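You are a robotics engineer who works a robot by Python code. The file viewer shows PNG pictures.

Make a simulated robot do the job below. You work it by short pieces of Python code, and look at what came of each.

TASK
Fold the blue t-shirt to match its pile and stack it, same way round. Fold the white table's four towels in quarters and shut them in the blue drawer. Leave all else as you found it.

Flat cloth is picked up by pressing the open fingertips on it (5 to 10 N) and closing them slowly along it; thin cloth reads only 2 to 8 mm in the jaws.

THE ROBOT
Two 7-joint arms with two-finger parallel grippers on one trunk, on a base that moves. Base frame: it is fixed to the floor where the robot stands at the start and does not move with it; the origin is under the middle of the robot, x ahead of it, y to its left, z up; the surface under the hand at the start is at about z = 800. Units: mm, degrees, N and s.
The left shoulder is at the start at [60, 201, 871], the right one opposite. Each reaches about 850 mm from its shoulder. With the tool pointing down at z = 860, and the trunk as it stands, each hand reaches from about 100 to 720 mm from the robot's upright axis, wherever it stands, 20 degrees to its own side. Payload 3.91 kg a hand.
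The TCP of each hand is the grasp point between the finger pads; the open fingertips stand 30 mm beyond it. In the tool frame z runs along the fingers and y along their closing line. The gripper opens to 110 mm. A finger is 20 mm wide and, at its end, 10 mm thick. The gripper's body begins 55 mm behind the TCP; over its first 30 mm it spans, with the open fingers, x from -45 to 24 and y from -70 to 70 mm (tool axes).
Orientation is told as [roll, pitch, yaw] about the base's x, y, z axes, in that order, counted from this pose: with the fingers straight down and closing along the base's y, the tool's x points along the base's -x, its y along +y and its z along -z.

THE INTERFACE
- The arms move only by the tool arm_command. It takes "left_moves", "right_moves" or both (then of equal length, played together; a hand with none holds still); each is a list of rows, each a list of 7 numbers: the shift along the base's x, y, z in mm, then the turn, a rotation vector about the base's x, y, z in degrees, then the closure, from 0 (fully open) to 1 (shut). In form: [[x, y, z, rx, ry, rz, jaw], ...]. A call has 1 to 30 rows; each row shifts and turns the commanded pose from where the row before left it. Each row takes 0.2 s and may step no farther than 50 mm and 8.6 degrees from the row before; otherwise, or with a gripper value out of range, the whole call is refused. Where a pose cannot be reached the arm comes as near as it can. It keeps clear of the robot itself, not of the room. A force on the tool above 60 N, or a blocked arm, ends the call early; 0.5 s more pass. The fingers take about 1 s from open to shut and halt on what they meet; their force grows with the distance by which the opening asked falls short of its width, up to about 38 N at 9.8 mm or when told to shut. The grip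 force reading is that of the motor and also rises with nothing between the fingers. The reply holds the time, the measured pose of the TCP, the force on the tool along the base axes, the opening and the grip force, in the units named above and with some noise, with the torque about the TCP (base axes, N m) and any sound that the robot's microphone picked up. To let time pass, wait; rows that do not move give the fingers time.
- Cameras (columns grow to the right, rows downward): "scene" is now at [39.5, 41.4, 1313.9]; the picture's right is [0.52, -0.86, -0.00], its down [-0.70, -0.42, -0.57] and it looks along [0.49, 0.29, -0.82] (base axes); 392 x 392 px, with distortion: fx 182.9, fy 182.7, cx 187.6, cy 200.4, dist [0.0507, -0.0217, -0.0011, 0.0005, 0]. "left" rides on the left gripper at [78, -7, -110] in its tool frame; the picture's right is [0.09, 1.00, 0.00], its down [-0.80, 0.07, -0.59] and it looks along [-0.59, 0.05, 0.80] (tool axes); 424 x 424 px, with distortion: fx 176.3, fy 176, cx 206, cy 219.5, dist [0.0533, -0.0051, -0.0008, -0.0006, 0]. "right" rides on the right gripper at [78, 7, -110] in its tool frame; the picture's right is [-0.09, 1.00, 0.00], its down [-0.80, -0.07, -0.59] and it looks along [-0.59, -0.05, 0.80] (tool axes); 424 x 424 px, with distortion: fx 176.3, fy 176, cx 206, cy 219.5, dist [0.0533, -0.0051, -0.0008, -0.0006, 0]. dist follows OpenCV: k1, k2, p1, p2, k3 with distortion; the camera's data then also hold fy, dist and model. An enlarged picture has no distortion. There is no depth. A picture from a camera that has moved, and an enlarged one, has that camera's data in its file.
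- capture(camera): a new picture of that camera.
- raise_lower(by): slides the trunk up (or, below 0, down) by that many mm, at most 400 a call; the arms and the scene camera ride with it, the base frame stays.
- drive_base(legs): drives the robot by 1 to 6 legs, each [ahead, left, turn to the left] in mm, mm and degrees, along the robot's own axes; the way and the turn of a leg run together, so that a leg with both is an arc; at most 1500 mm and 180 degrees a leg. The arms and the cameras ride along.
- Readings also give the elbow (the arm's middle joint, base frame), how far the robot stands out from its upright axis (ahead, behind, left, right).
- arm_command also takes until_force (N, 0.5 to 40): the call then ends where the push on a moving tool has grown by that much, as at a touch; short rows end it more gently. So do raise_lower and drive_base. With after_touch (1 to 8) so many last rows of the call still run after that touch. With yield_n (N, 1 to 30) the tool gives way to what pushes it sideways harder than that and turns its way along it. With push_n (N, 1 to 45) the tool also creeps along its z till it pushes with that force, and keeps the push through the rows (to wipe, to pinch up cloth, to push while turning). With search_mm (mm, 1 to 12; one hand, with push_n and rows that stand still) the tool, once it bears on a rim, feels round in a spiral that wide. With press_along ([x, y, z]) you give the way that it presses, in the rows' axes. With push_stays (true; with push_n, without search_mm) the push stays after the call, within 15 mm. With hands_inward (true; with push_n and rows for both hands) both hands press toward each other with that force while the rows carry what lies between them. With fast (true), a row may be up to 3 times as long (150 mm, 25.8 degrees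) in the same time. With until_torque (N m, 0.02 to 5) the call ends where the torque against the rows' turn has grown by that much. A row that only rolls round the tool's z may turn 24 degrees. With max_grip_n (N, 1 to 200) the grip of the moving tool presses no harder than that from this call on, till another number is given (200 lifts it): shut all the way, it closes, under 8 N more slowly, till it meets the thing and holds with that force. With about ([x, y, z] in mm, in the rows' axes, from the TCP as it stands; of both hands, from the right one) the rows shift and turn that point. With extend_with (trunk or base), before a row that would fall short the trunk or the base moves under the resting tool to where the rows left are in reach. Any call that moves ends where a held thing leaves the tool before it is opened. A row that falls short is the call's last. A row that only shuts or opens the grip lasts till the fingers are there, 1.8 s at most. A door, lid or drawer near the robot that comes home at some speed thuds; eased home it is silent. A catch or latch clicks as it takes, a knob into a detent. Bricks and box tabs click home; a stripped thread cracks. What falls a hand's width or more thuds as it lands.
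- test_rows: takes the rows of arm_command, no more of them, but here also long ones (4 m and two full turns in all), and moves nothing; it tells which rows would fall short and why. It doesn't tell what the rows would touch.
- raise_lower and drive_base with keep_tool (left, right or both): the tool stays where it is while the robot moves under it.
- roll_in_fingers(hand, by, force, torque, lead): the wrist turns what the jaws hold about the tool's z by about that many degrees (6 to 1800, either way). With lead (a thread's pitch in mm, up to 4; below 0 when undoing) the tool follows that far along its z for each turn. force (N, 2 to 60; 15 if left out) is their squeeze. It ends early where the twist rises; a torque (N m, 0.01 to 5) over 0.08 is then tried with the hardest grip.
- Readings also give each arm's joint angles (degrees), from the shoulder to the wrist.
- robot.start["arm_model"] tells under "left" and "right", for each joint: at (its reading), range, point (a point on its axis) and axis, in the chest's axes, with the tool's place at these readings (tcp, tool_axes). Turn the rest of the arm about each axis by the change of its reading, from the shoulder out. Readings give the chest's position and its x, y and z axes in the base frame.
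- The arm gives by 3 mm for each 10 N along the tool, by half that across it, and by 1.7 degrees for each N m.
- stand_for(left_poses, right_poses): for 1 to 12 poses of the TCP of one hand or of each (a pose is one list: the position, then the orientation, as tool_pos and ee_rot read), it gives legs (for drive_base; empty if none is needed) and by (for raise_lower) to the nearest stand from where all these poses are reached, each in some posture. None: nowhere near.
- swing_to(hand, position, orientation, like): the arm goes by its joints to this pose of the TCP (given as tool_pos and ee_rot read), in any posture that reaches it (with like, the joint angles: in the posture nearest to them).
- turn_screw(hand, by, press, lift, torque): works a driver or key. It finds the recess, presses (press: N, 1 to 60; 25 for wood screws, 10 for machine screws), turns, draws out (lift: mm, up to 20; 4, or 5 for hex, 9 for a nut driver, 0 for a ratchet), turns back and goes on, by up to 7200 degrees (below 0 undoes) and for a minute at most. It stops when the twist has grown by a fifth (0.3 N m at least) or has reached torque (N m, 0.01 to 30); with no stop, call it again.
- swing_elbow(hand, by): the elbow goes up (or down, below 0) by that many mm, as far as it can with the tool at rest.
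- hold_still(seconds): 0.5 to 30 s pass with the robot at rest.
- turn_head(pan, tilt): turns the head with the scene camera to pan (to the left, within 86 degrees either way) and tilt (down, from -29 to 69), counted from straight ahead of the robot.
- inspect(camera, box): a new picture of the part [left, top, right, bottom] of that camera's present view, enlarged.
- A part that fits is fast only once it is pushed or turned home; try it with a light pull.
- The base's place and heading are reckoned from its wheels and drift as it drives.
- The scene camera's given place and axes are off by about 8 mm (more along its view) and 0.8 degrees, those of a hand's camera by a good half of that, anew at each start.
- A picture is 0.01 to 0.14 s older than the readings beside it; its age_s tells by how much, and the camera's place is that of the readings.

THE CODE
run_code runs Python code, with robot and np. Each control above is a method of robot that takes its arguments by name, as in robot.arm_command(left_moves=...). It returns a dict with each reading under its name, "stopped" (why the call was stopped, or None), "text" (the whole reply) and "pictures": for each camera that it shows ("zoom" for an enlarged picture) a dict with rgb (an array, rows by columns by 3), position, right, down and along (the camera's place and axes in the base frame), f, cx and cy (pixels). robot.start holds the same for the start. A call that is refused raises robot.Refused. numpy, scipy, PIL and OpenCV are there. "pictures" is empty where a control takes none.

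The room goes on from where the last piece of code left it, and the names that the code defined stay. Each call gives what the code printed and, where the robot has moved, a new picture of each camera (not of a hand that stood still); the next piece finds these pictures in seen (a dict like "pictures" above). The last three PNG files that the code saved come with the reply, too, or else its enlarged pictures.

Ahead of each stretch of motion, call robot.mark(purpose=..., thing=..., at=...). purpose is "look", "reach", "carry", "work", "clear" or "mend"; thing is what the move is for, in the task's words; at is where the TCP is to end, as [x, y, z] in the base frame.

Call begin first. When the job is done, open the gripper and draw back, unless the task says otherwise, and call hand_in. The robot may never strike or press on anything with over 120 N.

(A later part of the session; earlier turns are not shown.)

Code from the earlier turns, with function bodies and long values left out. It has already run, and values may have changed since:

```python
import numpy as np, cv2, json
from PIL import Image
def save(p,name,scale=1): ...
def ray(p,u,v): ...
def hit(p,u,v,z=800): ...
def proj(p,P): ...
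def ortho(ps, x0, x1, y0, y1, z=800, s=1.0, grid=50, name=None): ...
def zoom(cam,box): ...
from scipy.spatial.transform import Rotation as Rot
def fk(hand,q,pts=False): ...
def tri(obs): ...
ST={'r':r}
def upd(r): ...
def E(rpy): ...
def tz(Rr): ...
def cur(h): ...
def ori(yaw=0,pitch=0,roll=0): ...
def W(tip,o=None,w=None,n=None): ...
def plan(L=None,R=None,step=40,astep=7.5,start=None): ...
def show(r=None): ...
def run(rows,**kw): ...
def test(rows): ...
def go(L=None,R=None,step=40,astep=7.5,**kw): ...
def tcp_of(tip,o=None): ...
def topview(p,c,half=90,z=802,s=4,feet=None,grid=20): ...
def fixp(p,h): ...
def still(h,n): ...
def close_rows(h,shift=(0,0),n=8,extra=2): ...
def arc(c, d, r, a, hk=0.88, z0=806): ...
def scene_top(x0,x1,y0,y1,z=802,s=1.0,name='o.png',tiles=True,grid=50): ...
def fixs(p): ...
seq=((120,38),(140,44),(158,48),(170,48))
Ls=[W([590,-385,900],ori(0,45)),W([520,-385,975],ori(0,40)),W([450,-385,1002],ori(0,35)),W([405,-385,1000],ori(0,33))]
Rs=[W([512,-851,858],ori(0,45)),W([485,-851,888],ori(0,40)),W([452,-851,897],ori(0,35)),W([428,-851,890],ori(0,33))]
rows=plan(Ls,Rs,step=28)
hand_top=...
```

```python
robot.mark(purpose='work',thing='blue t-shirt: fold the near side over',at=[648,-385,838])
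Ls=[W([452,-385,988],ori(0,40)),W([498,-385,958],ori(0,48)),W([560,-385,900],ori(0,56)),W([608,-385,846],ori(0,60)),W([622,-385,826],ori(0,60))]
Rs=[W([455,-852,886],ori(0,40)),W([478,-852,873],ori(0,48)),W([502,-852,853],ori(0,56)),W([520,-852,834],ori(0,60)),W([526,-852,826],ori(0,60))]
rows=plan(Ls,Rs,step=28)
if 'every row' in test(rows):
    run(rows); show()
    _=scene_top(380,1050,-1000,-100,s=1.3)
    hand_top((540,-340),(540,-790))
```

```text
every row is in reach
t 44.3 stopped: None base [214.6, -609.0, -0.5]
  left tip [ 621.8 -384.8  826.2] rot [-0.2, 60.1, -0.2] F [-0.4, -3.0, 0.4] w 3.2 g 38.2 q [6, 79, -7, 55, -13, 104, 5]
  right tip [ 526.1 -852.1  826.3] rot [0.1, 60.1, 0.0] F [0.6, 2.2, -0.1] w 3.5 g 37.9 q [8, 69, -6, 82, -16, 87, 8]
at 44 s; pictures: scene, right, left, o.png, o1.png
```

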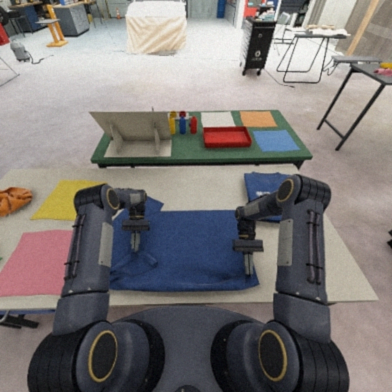

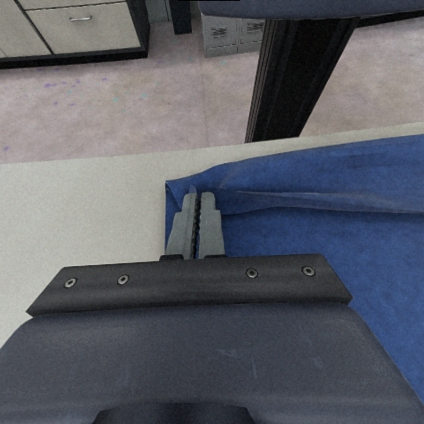

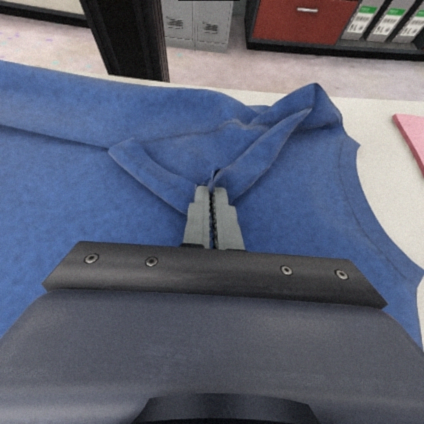

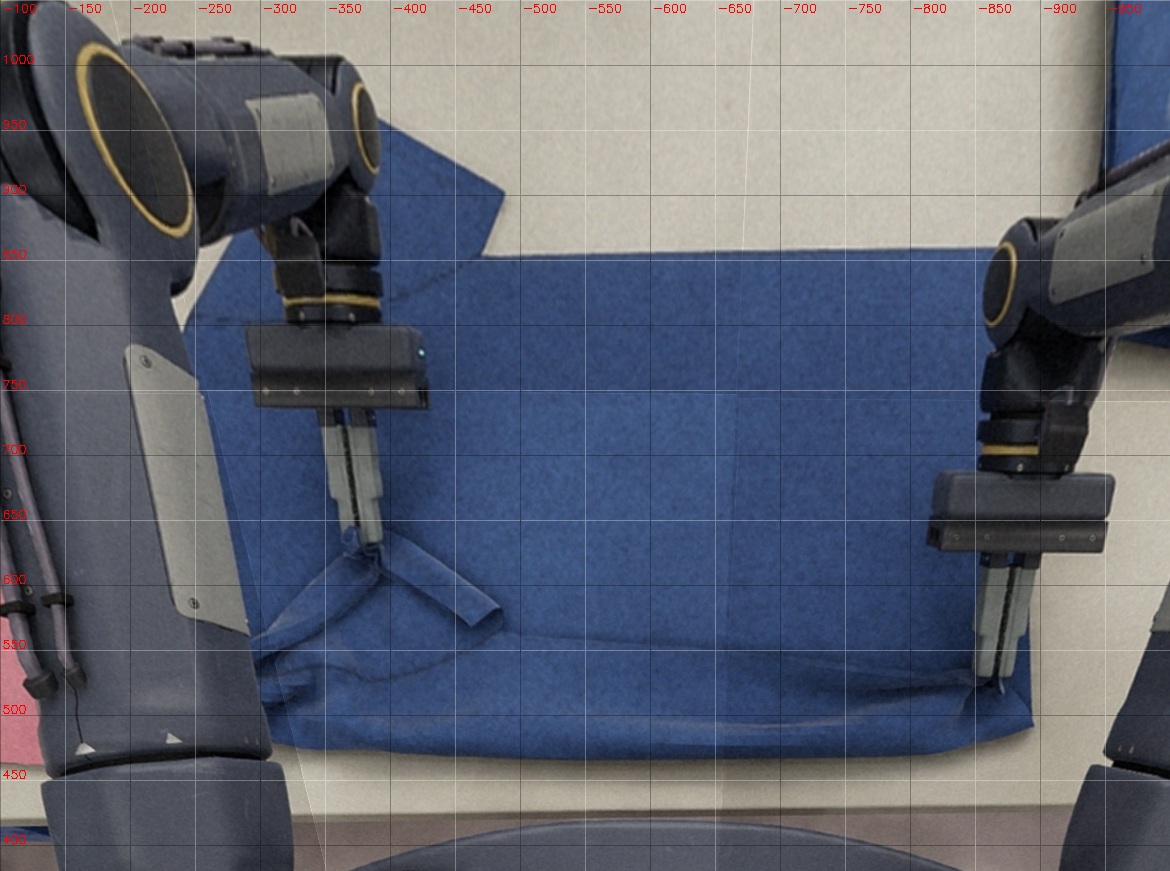

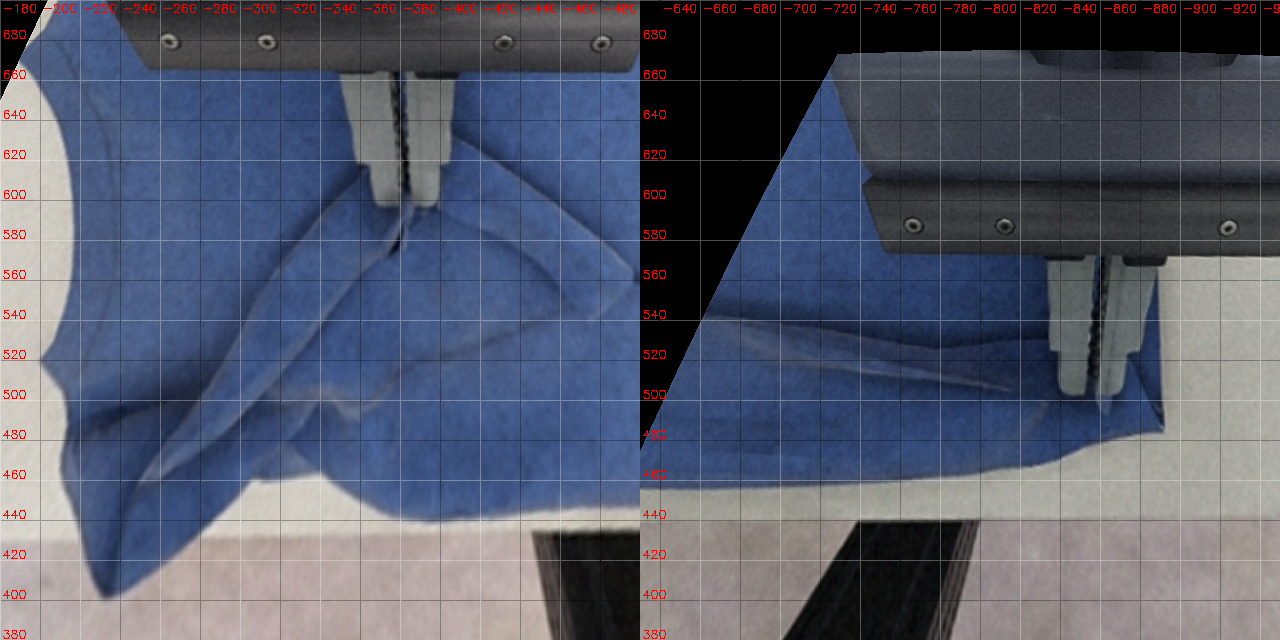

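```python
go([W([646,-388,826],n=3)],[W([538,-854,825],n=3)])
_=scene_top(380,1050,-1000,-100,s=1.3)
hand_top((540,-340),(540,-790))
```

```text
t 45.5 stopped: None base [214.6, -609.0, -0.5]
  left tip [ 646.7 -388.5  826. ] rot [0.0, 60.2, 0.0] F [-0.4, -3.3, 0.3] w 3.2 g 38.3 q [6, 84, -7, 46, -12, 110, 4]
  right tip [ 538.3 -853.4  824.7] rot [0.1, 60.1, 0.0] F [0.6, 1.5, 0.2] w 3.5 g 38.4 q [8, 70, -6, 79, -16, 89, 8]
at 46 s; pictures: scene, right, left, o.png, o1.png
```

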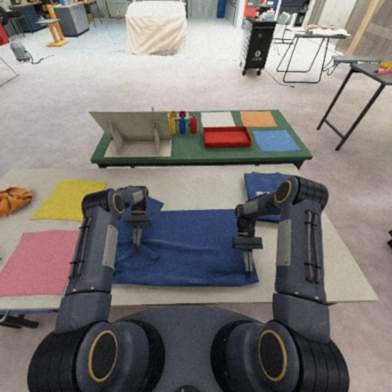

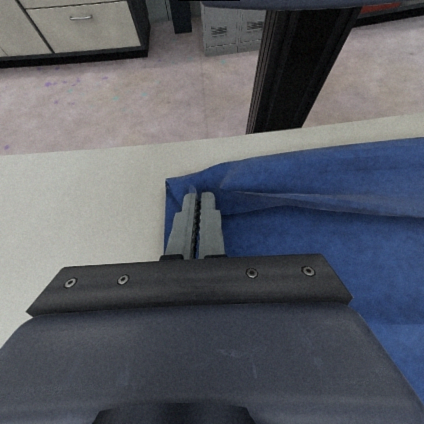

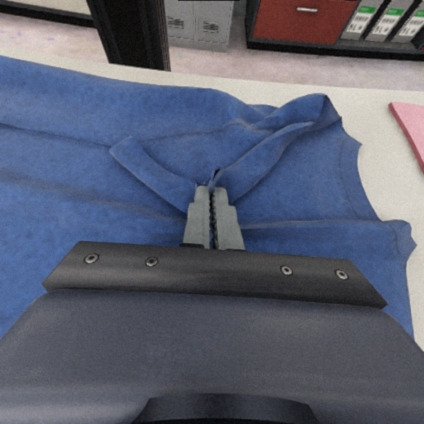

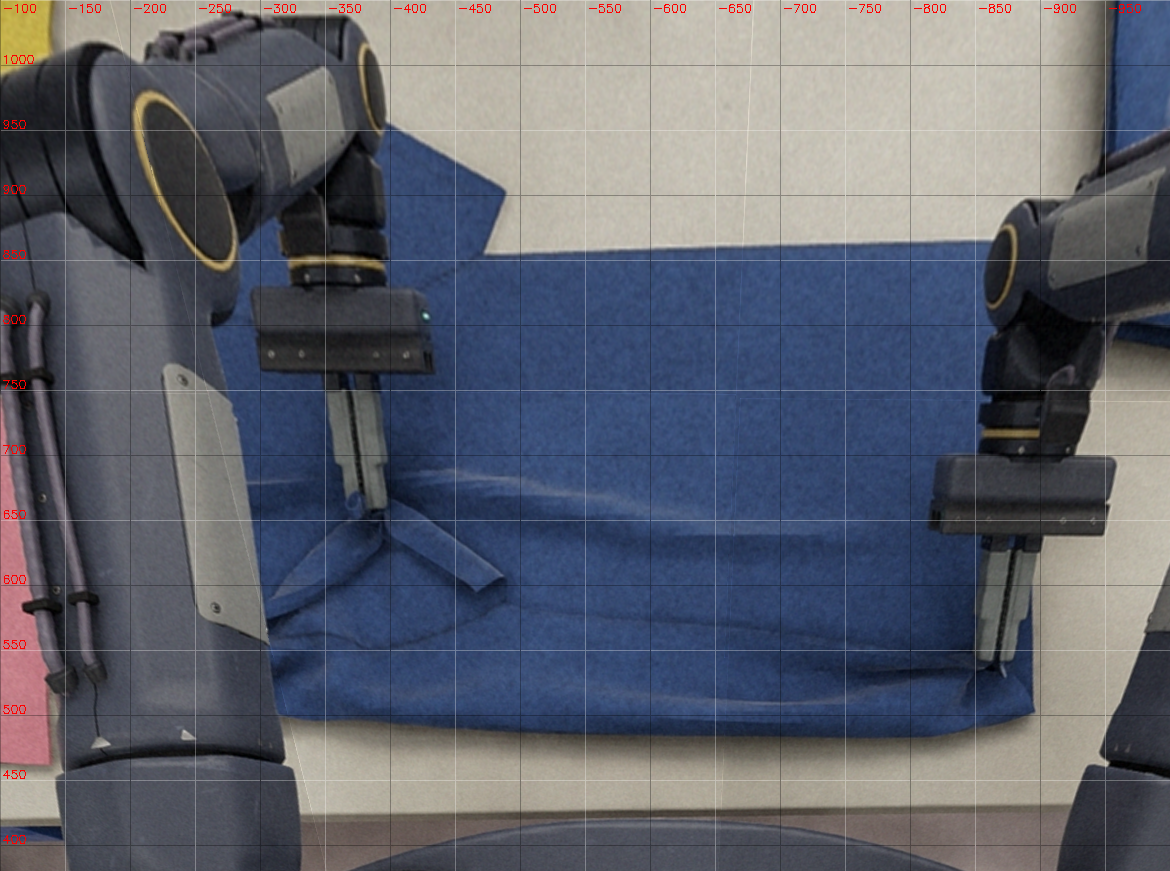

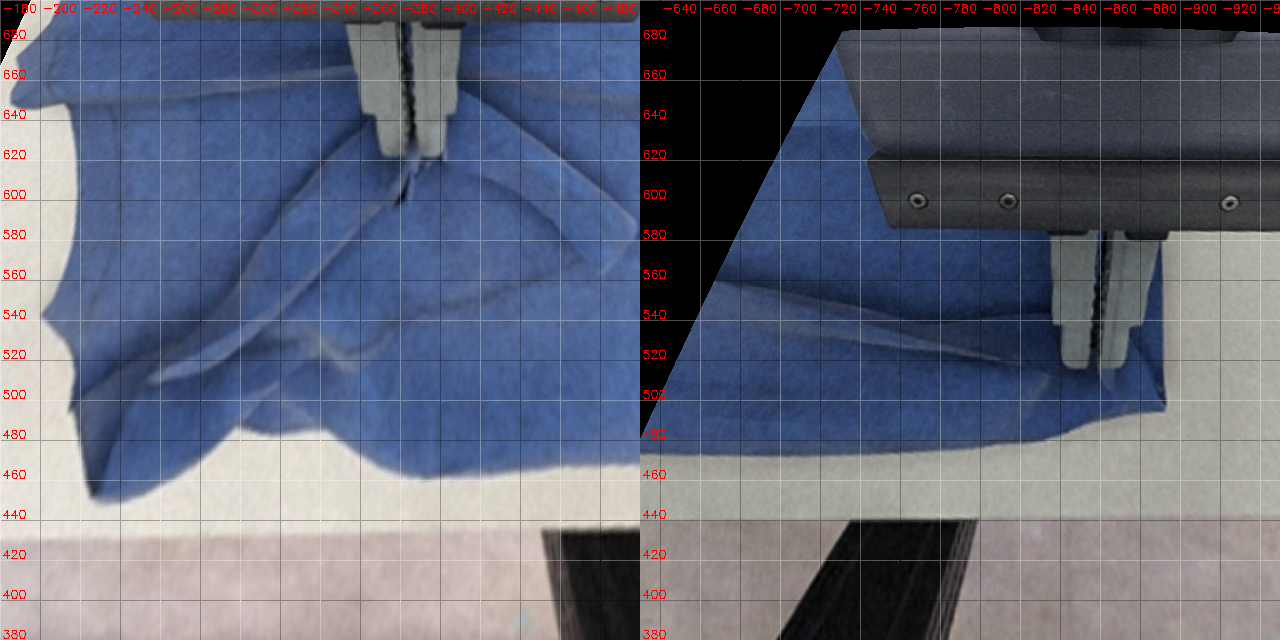

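```python
pr=fixp(seen['right'],'right'); bx=ST['r']['robot x, y, heading']
for uv in [(300,16),(340,14),(400,13),(230,14)]:
    d=ray(pr,*uv);o=pr['position']
    print(uv,[ (o+d*((bx[0]+xr)-o[0])/d[0]).round() for xr in (170,140,100)])
robot.mark(purpose='clear',thing='blue t-shirt: near flap',at=[740,-380,930])
go([W(None,None,22,n=2),W(None,None,40,n=2),W([690,-387,860],ori(0,48)),W([770,-378,930],ori(0,15))],
   [W(None,None,22,n=2),W(None,None,40,n=2),W([585,-855,858],ori(0,48)),W([700,-856,930],ori(0,15))])
_=scene_top(380,1050,-1000,-100,s=1.3)
```

```text
(300, 16) [array([ 385., -753.,  875.]), array([ 355., -741.,  864.]), array([ 315., -726.,  848.])]
(340, 14) [array([ 385., -717.,  872.]), array([ 355., -701.,  860.]), array([ 315., -679.,  844.])]
(400, 13) [array([ 385., -663.,  866.]), array([ 355., -640.,  853.]), array([ 315., -609.,  836.])]
(230, 14) [array([ 385., -816.,  883.]), array([ 355., -812.,  872.]), array([ 315., -808.,  859.])]
t 63.9 stopped: None base [214.6, -609.0, -0.5]
  left tip [ 769.3 -377.5  929.6] rot [0.2, 15.2, 0.0] F [0.1, -0.9, -0.1] w 40.2 g 0.1 q [-1, 55, -6, 63, -16, 77, 6]
  right tip [ 700.6 -856.8  930.4] rot [-0.3, 14.8, 0.1] F [0.3, 0.6, 0.2] w 40.5 g 0.1 q [1, 45, -3, 83, -20, 68, 9]
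at 64 s; pictures: scene, right, left, o.png
```

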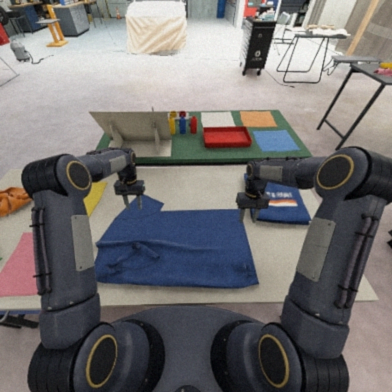

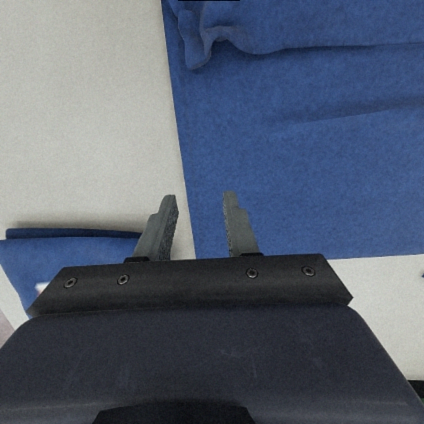

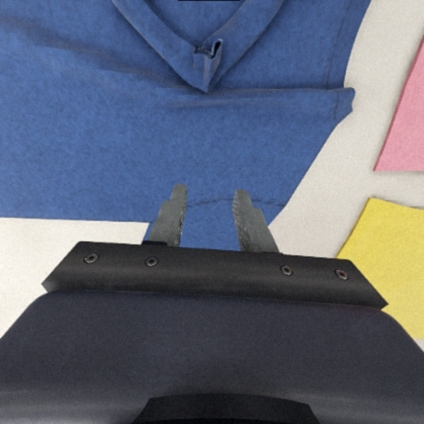

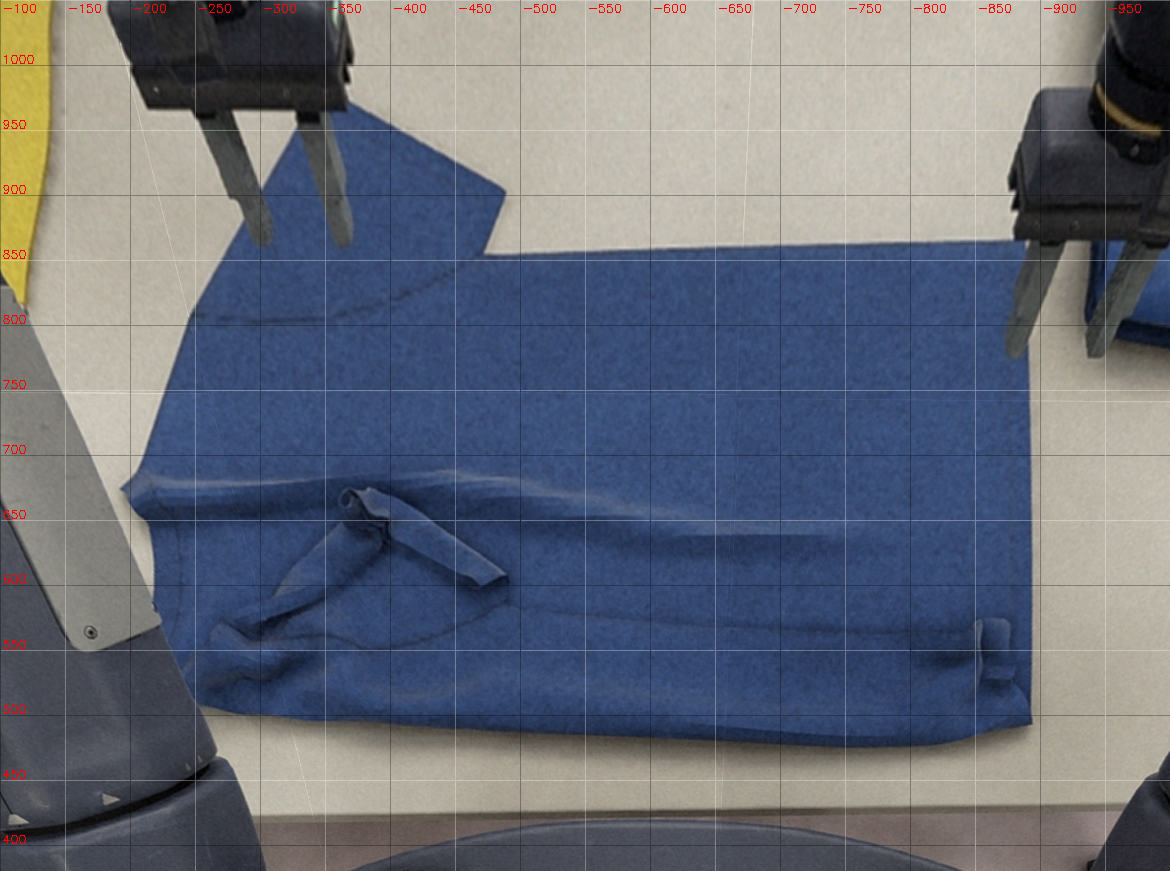

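```python
save(zoom('scene',[88,218,168,298]),'z1.png',2.5)
save(zoom('left',[110,0,290,180]),'z2.png',2)
save(zoom('right',[140,0,290,150]),'z3.png',2)
print(robot.capture(camera='scene')['text'])
```

```text
taken
at 64 s; pictures: z1.png, z2.png, z3.png
```

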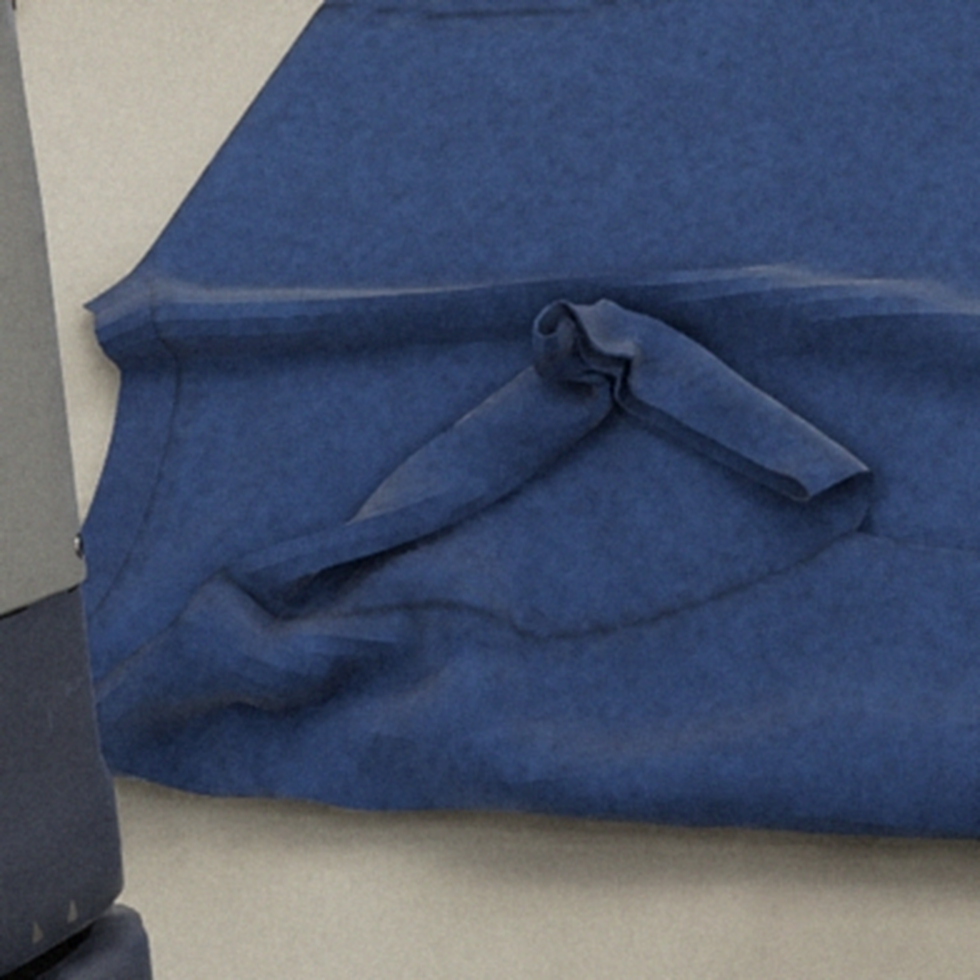

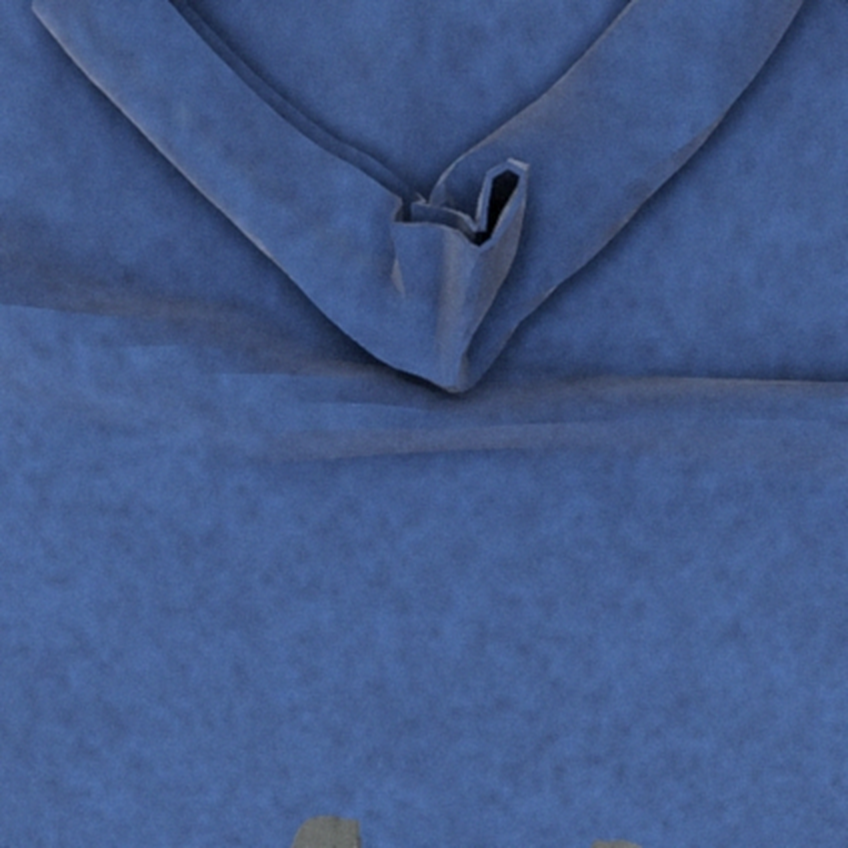

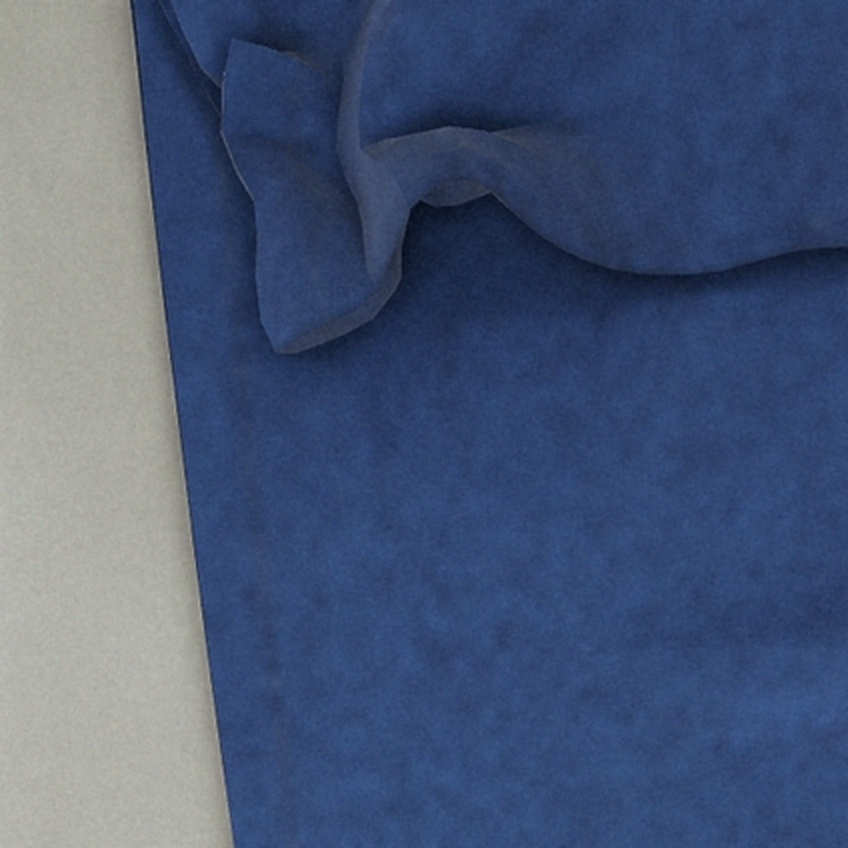

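```python
robot.mark(purpose='reach',thing='blue t-shirt: far sleeve and hem corner',at=[949,-360,832])
r=upd(robot.drive_base(legs=[[75,0,0]])); show()
rows=plan([W([949,-360,850],ori(90),30)],[W([843,-872,850],ori(-90),30)])
if 'every row' in test(plan([W([949,-360,850],ori(90),30),W([949,-360,800]),W([975,-360,815])],[W([843,-872,850],ori(-90),30),W([843,-872,800]),W([850,-872,815])])):
    run(rows);show()
    hand_top((949,-360),(843,-872),half=90,z=802,s=3.5,fl=[(949,-360,90,30)],fr=[(843,-872,90,30)])
```

```text
t 65.3 stopped: None base [287.9, -611.4, -0.3]
  left tip [ 845.5 -377.8  928.9] rot [0.2, 15.2, 0.0] F [0.2, -0.6, -0.2] w 40.2 g 0.1 q [-1, 55, -6, 63, -16, 77, 6]
  right tip [ 777.1 -857.1  929.7] rot [-0.3, 14.9, 0.2] F [0.6, 0.5, 0.3] w 40.5 g 0.0 q [1, 45, -3, 83, -20, 68, 9]
every row is in reach
t 68.5 stopped: None base [288.0, -611.4, -0.3]
  left tip [ 948.6 -360.1  850.1] rot [0.1, 0.0, 90.0] F [0.0, 0.1, 0.1] w 31.2 g 0.1 q [-2, 71, -23, 46, 2, 63, 84]
  right tip [ 841.9 -871.9  850.1] rot [-0.3, -0.3, -90.2] F [0.3, 0.6, -0.1] w 31.5 g 0.0 q [-8, 56, -25, 81, 0, 44, 84]
at 68 s; pictures: scene, right, left, o1.png
```

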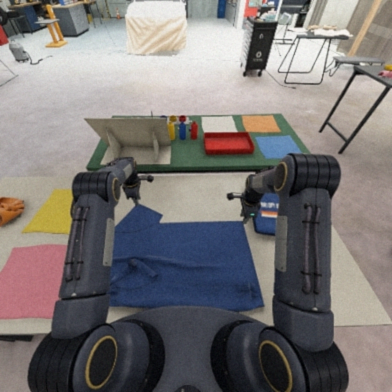

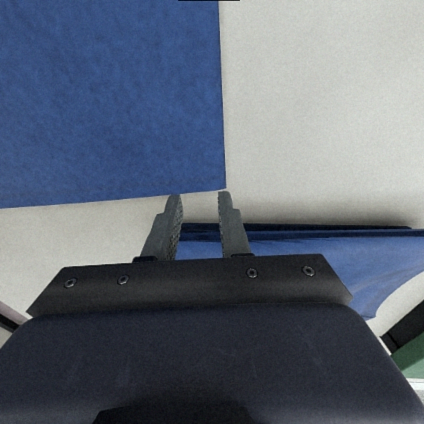

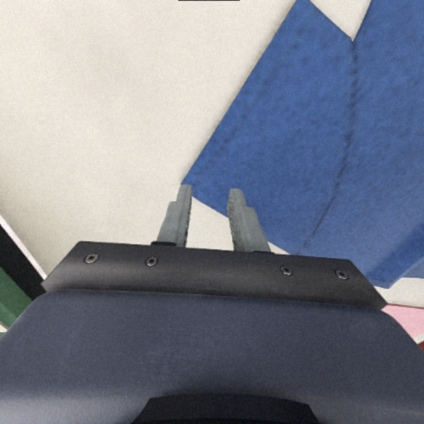

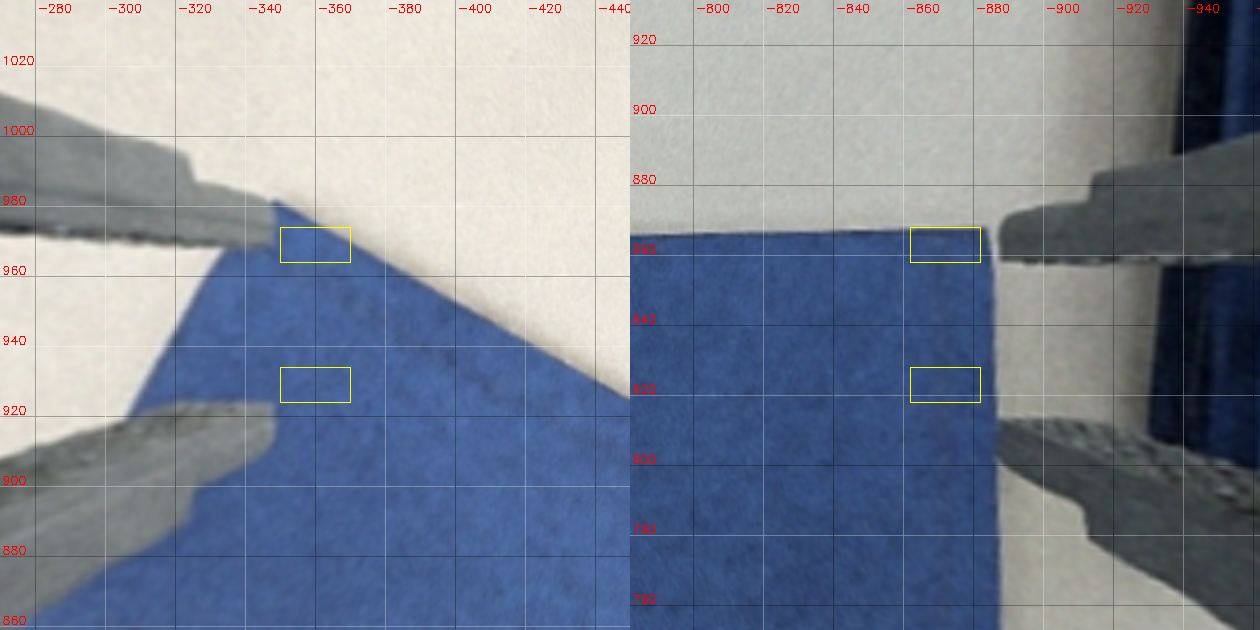

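```python
def pinch(shifts,force=7,n=6,touch=5):
    rows={h:still(h,touch)+close_rows(h,s,n=n) for h,s in shifts.items()}
    r=run(rows,push_n=force);show(r);return r
run(plan([W([949,-352,808],n=2)],[W([844,-873,808],n=2)]))
pinch({'left':(0,0),'right':(-10,0)})
robot.mark(purpose='work',thing='blue t-shirt: fold the far side over',at=[597,-352,845])
tl,_=cur('left');tr,_=cur('right')
go([W(tl+[10,0,10],ori(90),n=3)],[W(tr+[2,0,10],ori(-90),n=3)])
_=scene_top(380,1050,-1000,-100,s=1.3)
ZL=zoom('left',[140,110,290,260]);ZR=zoom('right',[125,110,275,260])
Image.fromarray(np.hstack([ZL['rgb'],ZR['rgb']]).astype(np.uint8)).resize((1272,636)).save('z2.png')
```

```text
t 72.2 stopped: None base [288.0, -611.4, -0.3]
  left tip [ 949.7 -351.4  802.3] rot [0.1, 0.0, 89.9] F [-0.1, -0.1, 7.3] w 2.8 g 38.0 q [1, 76, -22, 43, 2, 60, 84]
  right tip [ 835.7 -872.8  802.5] rot [0.2, -0.2, -89.9] F [1.6, 0.3, 6.1] w 2.5 g 37.9 q [-5, 61, -24, 81, 1, 38, 82]
t 73.3 stopped: None base [288.0, -611.4, -0.3]
  left tip [ 958.9 -351.7  809.1] rot [0.0, 0.0, 89.9] F [-0.5, 0.0, 0.0] w 2.8 g 38.2 q [1, 77, -22, 39, 2, 62, 84]
  right tip [ 835.5 -872.8  809.9] rot [-0.1, -0.1, -90.0] F [0.4, 0.0, 0.0] w 2.2 g 38.3 q [-6, 60, -24, 81, 1, 39, 82]
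at 73 s; pictures: scene, right, left, o.png, z2.png
```

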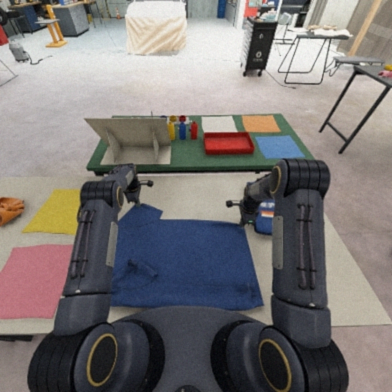

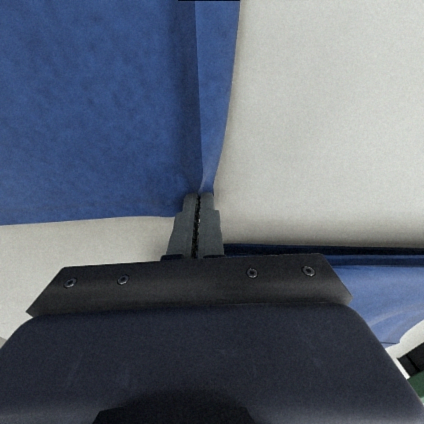

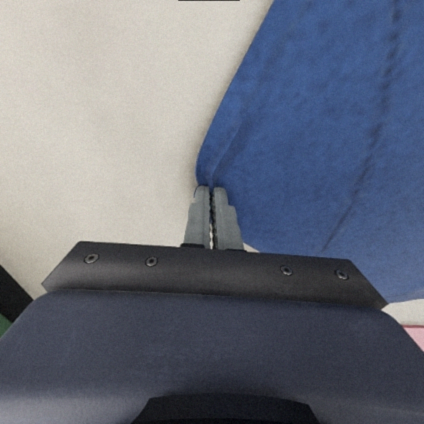

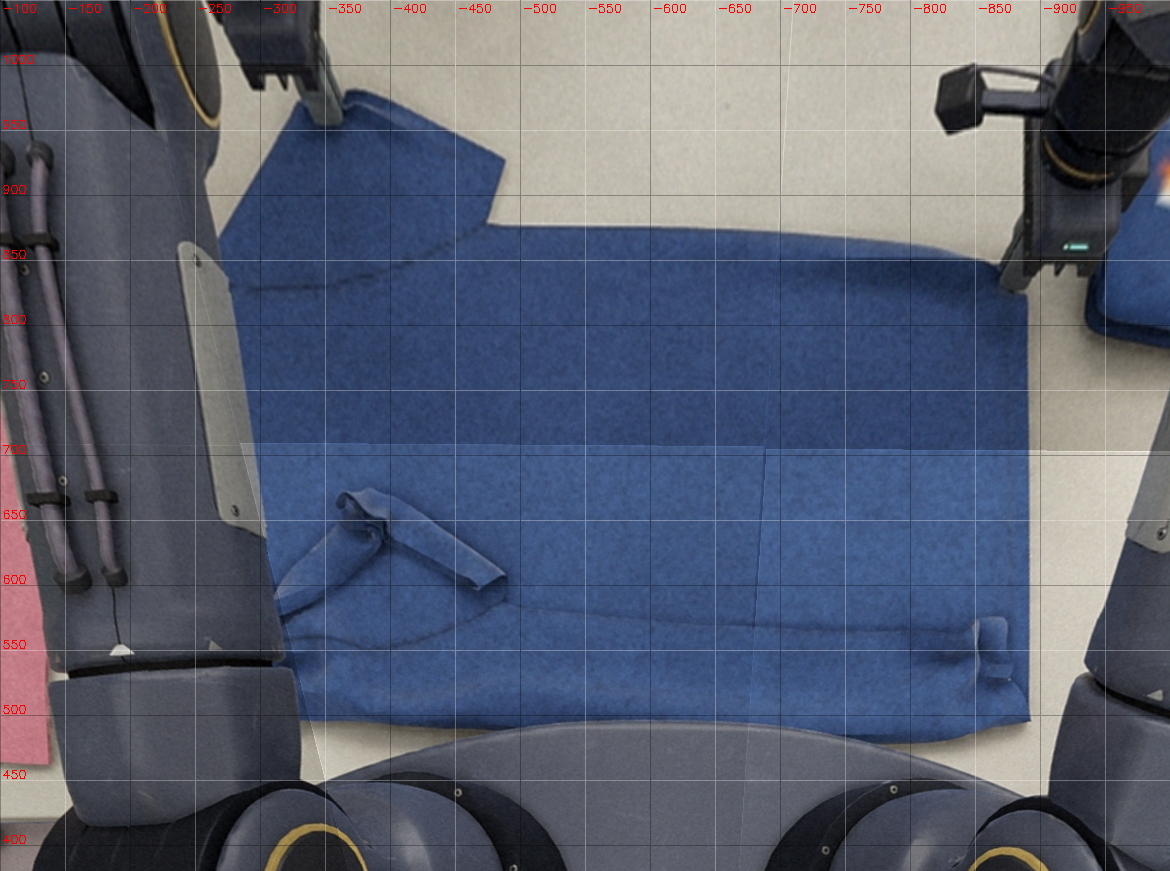

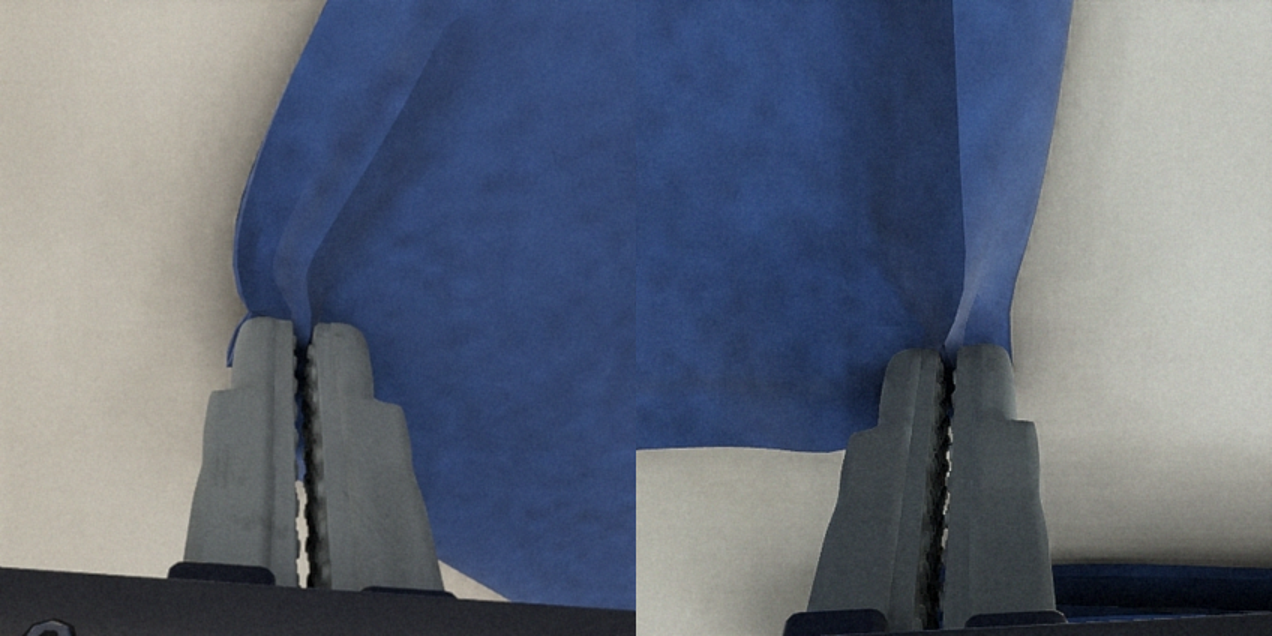

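```python
def foldpts(start,d,fold_dist,S,D,zend,angs=(25,50,72,90,110,130,150,167,180),hk=0.9,z0=804):
    # start: tip xy; d: travel direction; fold_dist: distance from start to the fold's outer side; D: landing distance past it
    d=np.array(d,float);c=np.array(start[:2],float)+d*fold_dist;out=[]
    for a in angs:
        ar=np.radians(a)
        r=fold_dist if a<90 else D
        xy=c-d*r*np.cos(ar)
        zb=z0+(zend-z0)*(a/180)**2
        out.append([xy[0],xy[1],zb+(hk*S-(zend-z0)/4)*np.sin(ar)])
    return out
def tilt(axis_dir,deg,yaw):
    # lean so that the fingers point back against the travel direction axis_dir
    d=np.array([*axis_dir,0.]);ax=np.cross([0,0,1.],d)
    return Rot.from_rotvec(ax*np.radians(deg))*ori(yaw)
print(tz(tilt((-1,0),20,90)))
angs=(25,50,72,90,110,130,150,167,180)
PL=foldpts((959,-352),(-1,0),191,189,174,817);PR=foldpts((835.5,-873),(-1,0),82,80,65,817)
tl_=[0,0,0,3,8,13,18,22,22]
rows=plan([W(p,tilt((-1,0),t,90)) for p,t in zip(PL,tl_)],[W(p,tilt((-1,0),t,-90)) for p,t in zip(PR,tl_)],step=30)
print(np.round(PL),np.round(PR),len(rows['left']))
if 'every row' in test(rows):
    run(rows);show()
    _=scene_top(380,1050,-1000,-100,s=1.3)
    hand_top((650,-400),(700,-800))
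```

```text
[ 3.42020143e-01  2.77555756e-17 -9.39692621e-01]
[[ 941. -352.  875.]
 [ 891. -352.  933.]
 [ 827. -352.  965.]
 [ 768. -352.  974.]
 [ 708. -352.  966.]
 [ 656. -352.  939.]
 [ 617. -352.  896.]
 [ 598. -352.  853.]
 [ 594. -352.  817.]] [[ 828. -873.  833.]
 [ 806. -873.  858.]
 [ 779. -873.  871.]
 [ 754. -873.  876.]
 [ 731. -873.  873.]
 [ 712. -873.  863.]
 [ 697. -873.  847.]
 [ 690. -873.  831.]
 [ 688. -873.  817.]] 24
every row is in reach
t 79.2 stopped: None base [288.0, -611.4, -0.3]
  left tip [ 594.4 -351.7  817.5] rot [-21.8, -0.3, 90.3] F [-0.7, 0.9, 1.8] w 2.8 g 38.1 q [-5, 52, -35, 147, -19, -42, 92]
  right tip [ 688.8 -873.4  816.4] rot [21.6, 0.3, -90.0] F [-0.1, -0.3, 0.1] w 2.2 g 37.8 q [0, 45, -21, 130, -5, -20, 79]
at 79 s; pictures: scene, right, left, o.png, o1.png
```

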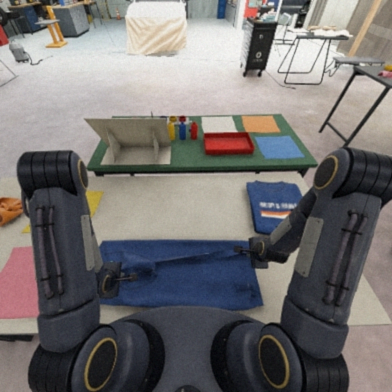

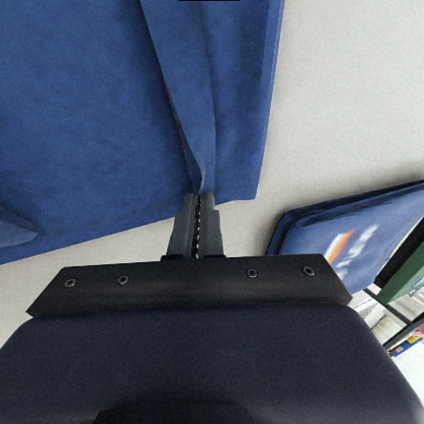

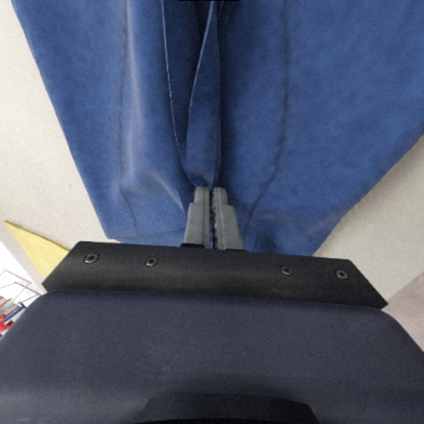

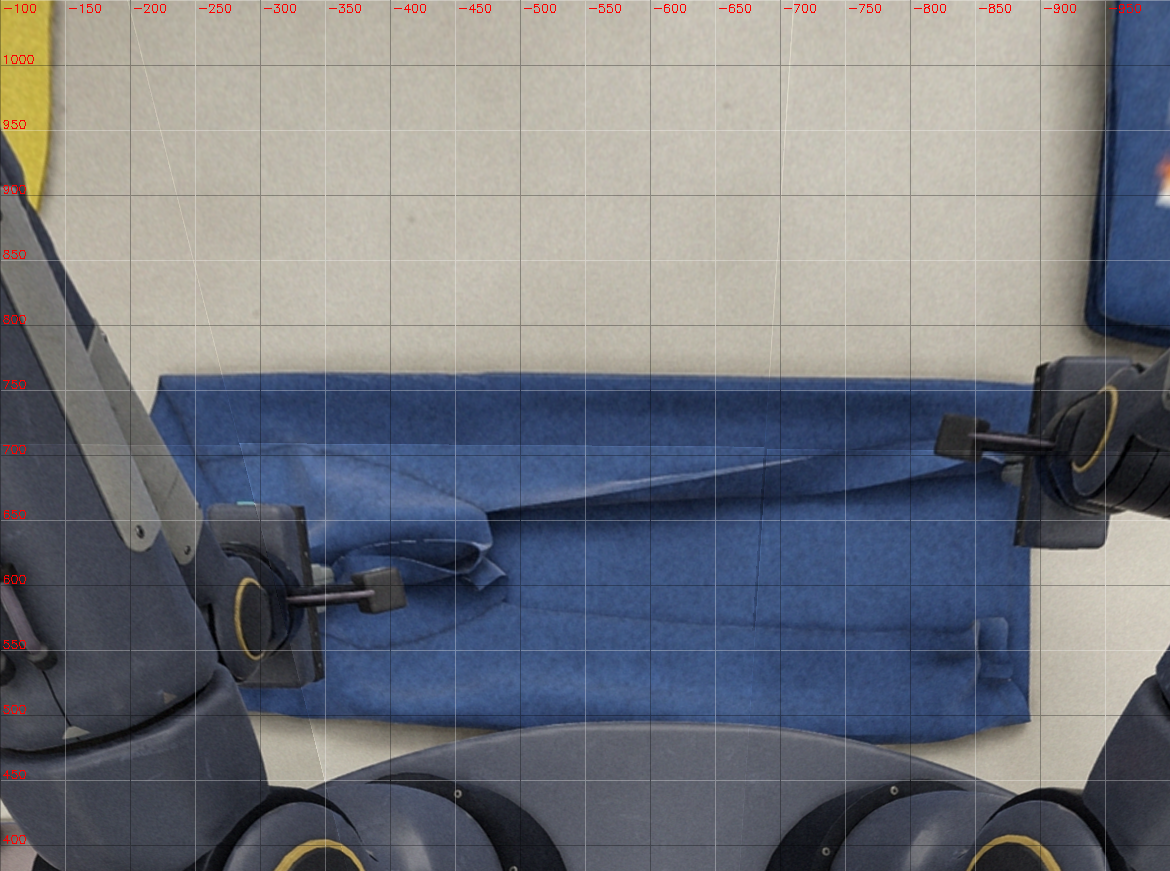

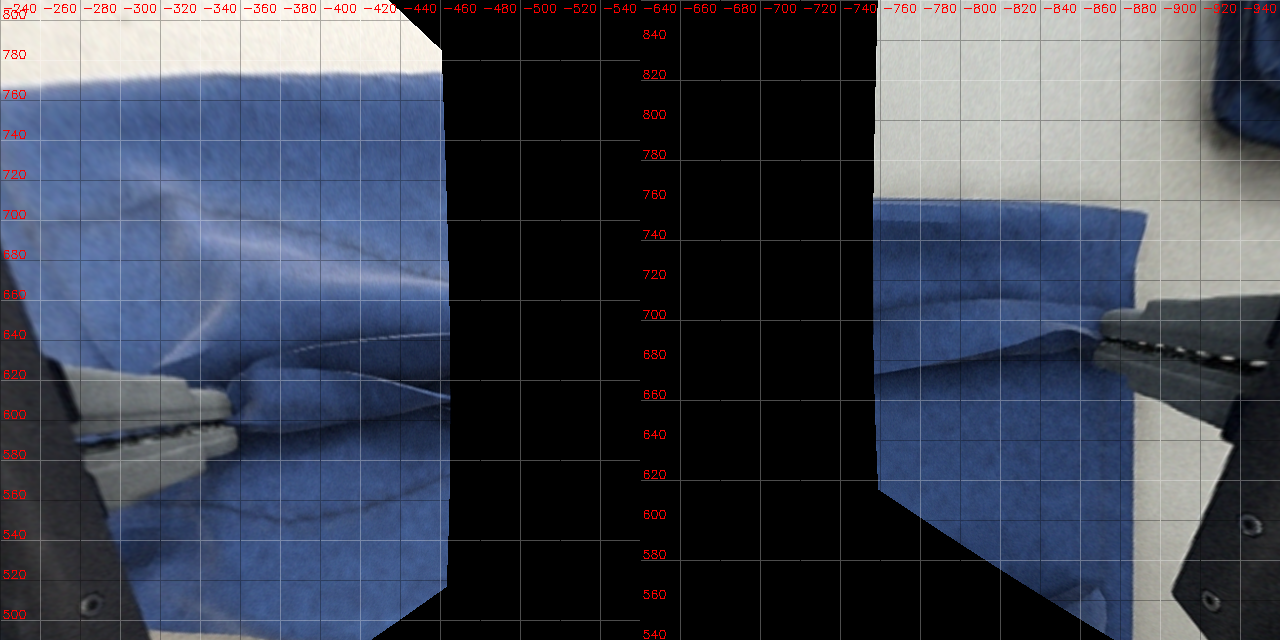

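```python
robot.mark(purpose='clear',thing='blue t-shirt: far flap',at=[690,-300,1000])
go([W(None,None,24,n=3),W([594,-351,832],tilt((-1,0),15,90)),W([640,-320,900],ori(90),40),W([700,-250,960],ori(90),40)],
   [W(None,None,24,n=3),W([655,-873,818],None,None,n=3),W([660,-880,890],ori(-90),40),W([720,-880,960],ori(-90),40)],step=35)
r=upd(robot.drive_base(legs=[[-160,0,0]]));show()
_=scene_top(380,1050,-1000,-100,s=1.3)
```

```text
t 93.3 stopped: None base [288.0, -611.4, -0.3]
  left tip [ 699.5 -250.7  959.3] rot [-0.2, 0.3, 90.0] F [0.0, 0.0, 0.1] w 40.5 g 0.1 q [5, 22, -19, 107, -16, 46, 78]
  right tip [ 719.3 -879.8  959. ] rot [0.4, 0.0, -90.0] F [0.3, 0.2, -0.2] w 40.2 g 0.0 q [-23, 29, -36, 108, -4, 43, 83]
t 95.1 stopped: None base [130.1, -606.8, -0.6]
  left tip [ 538.4 -250.9  959.5] rot [-0.2, 0.3, 89.9] F [-0.2, 0.1, 0.2] w 40.5 g 0.0 q [5, 22, -19, 107, -16, 46, 78]
  right tip [ 556.6 -880.   959.2] rot [0.4, 0.1, -90.1] F [-0.3, 0.4, 0.0] w 40.2 g 0.0 q [-23, 29, -36, 108, -4, 43, 83]
at 95 s; pictures: scene, right, left, o.png
```

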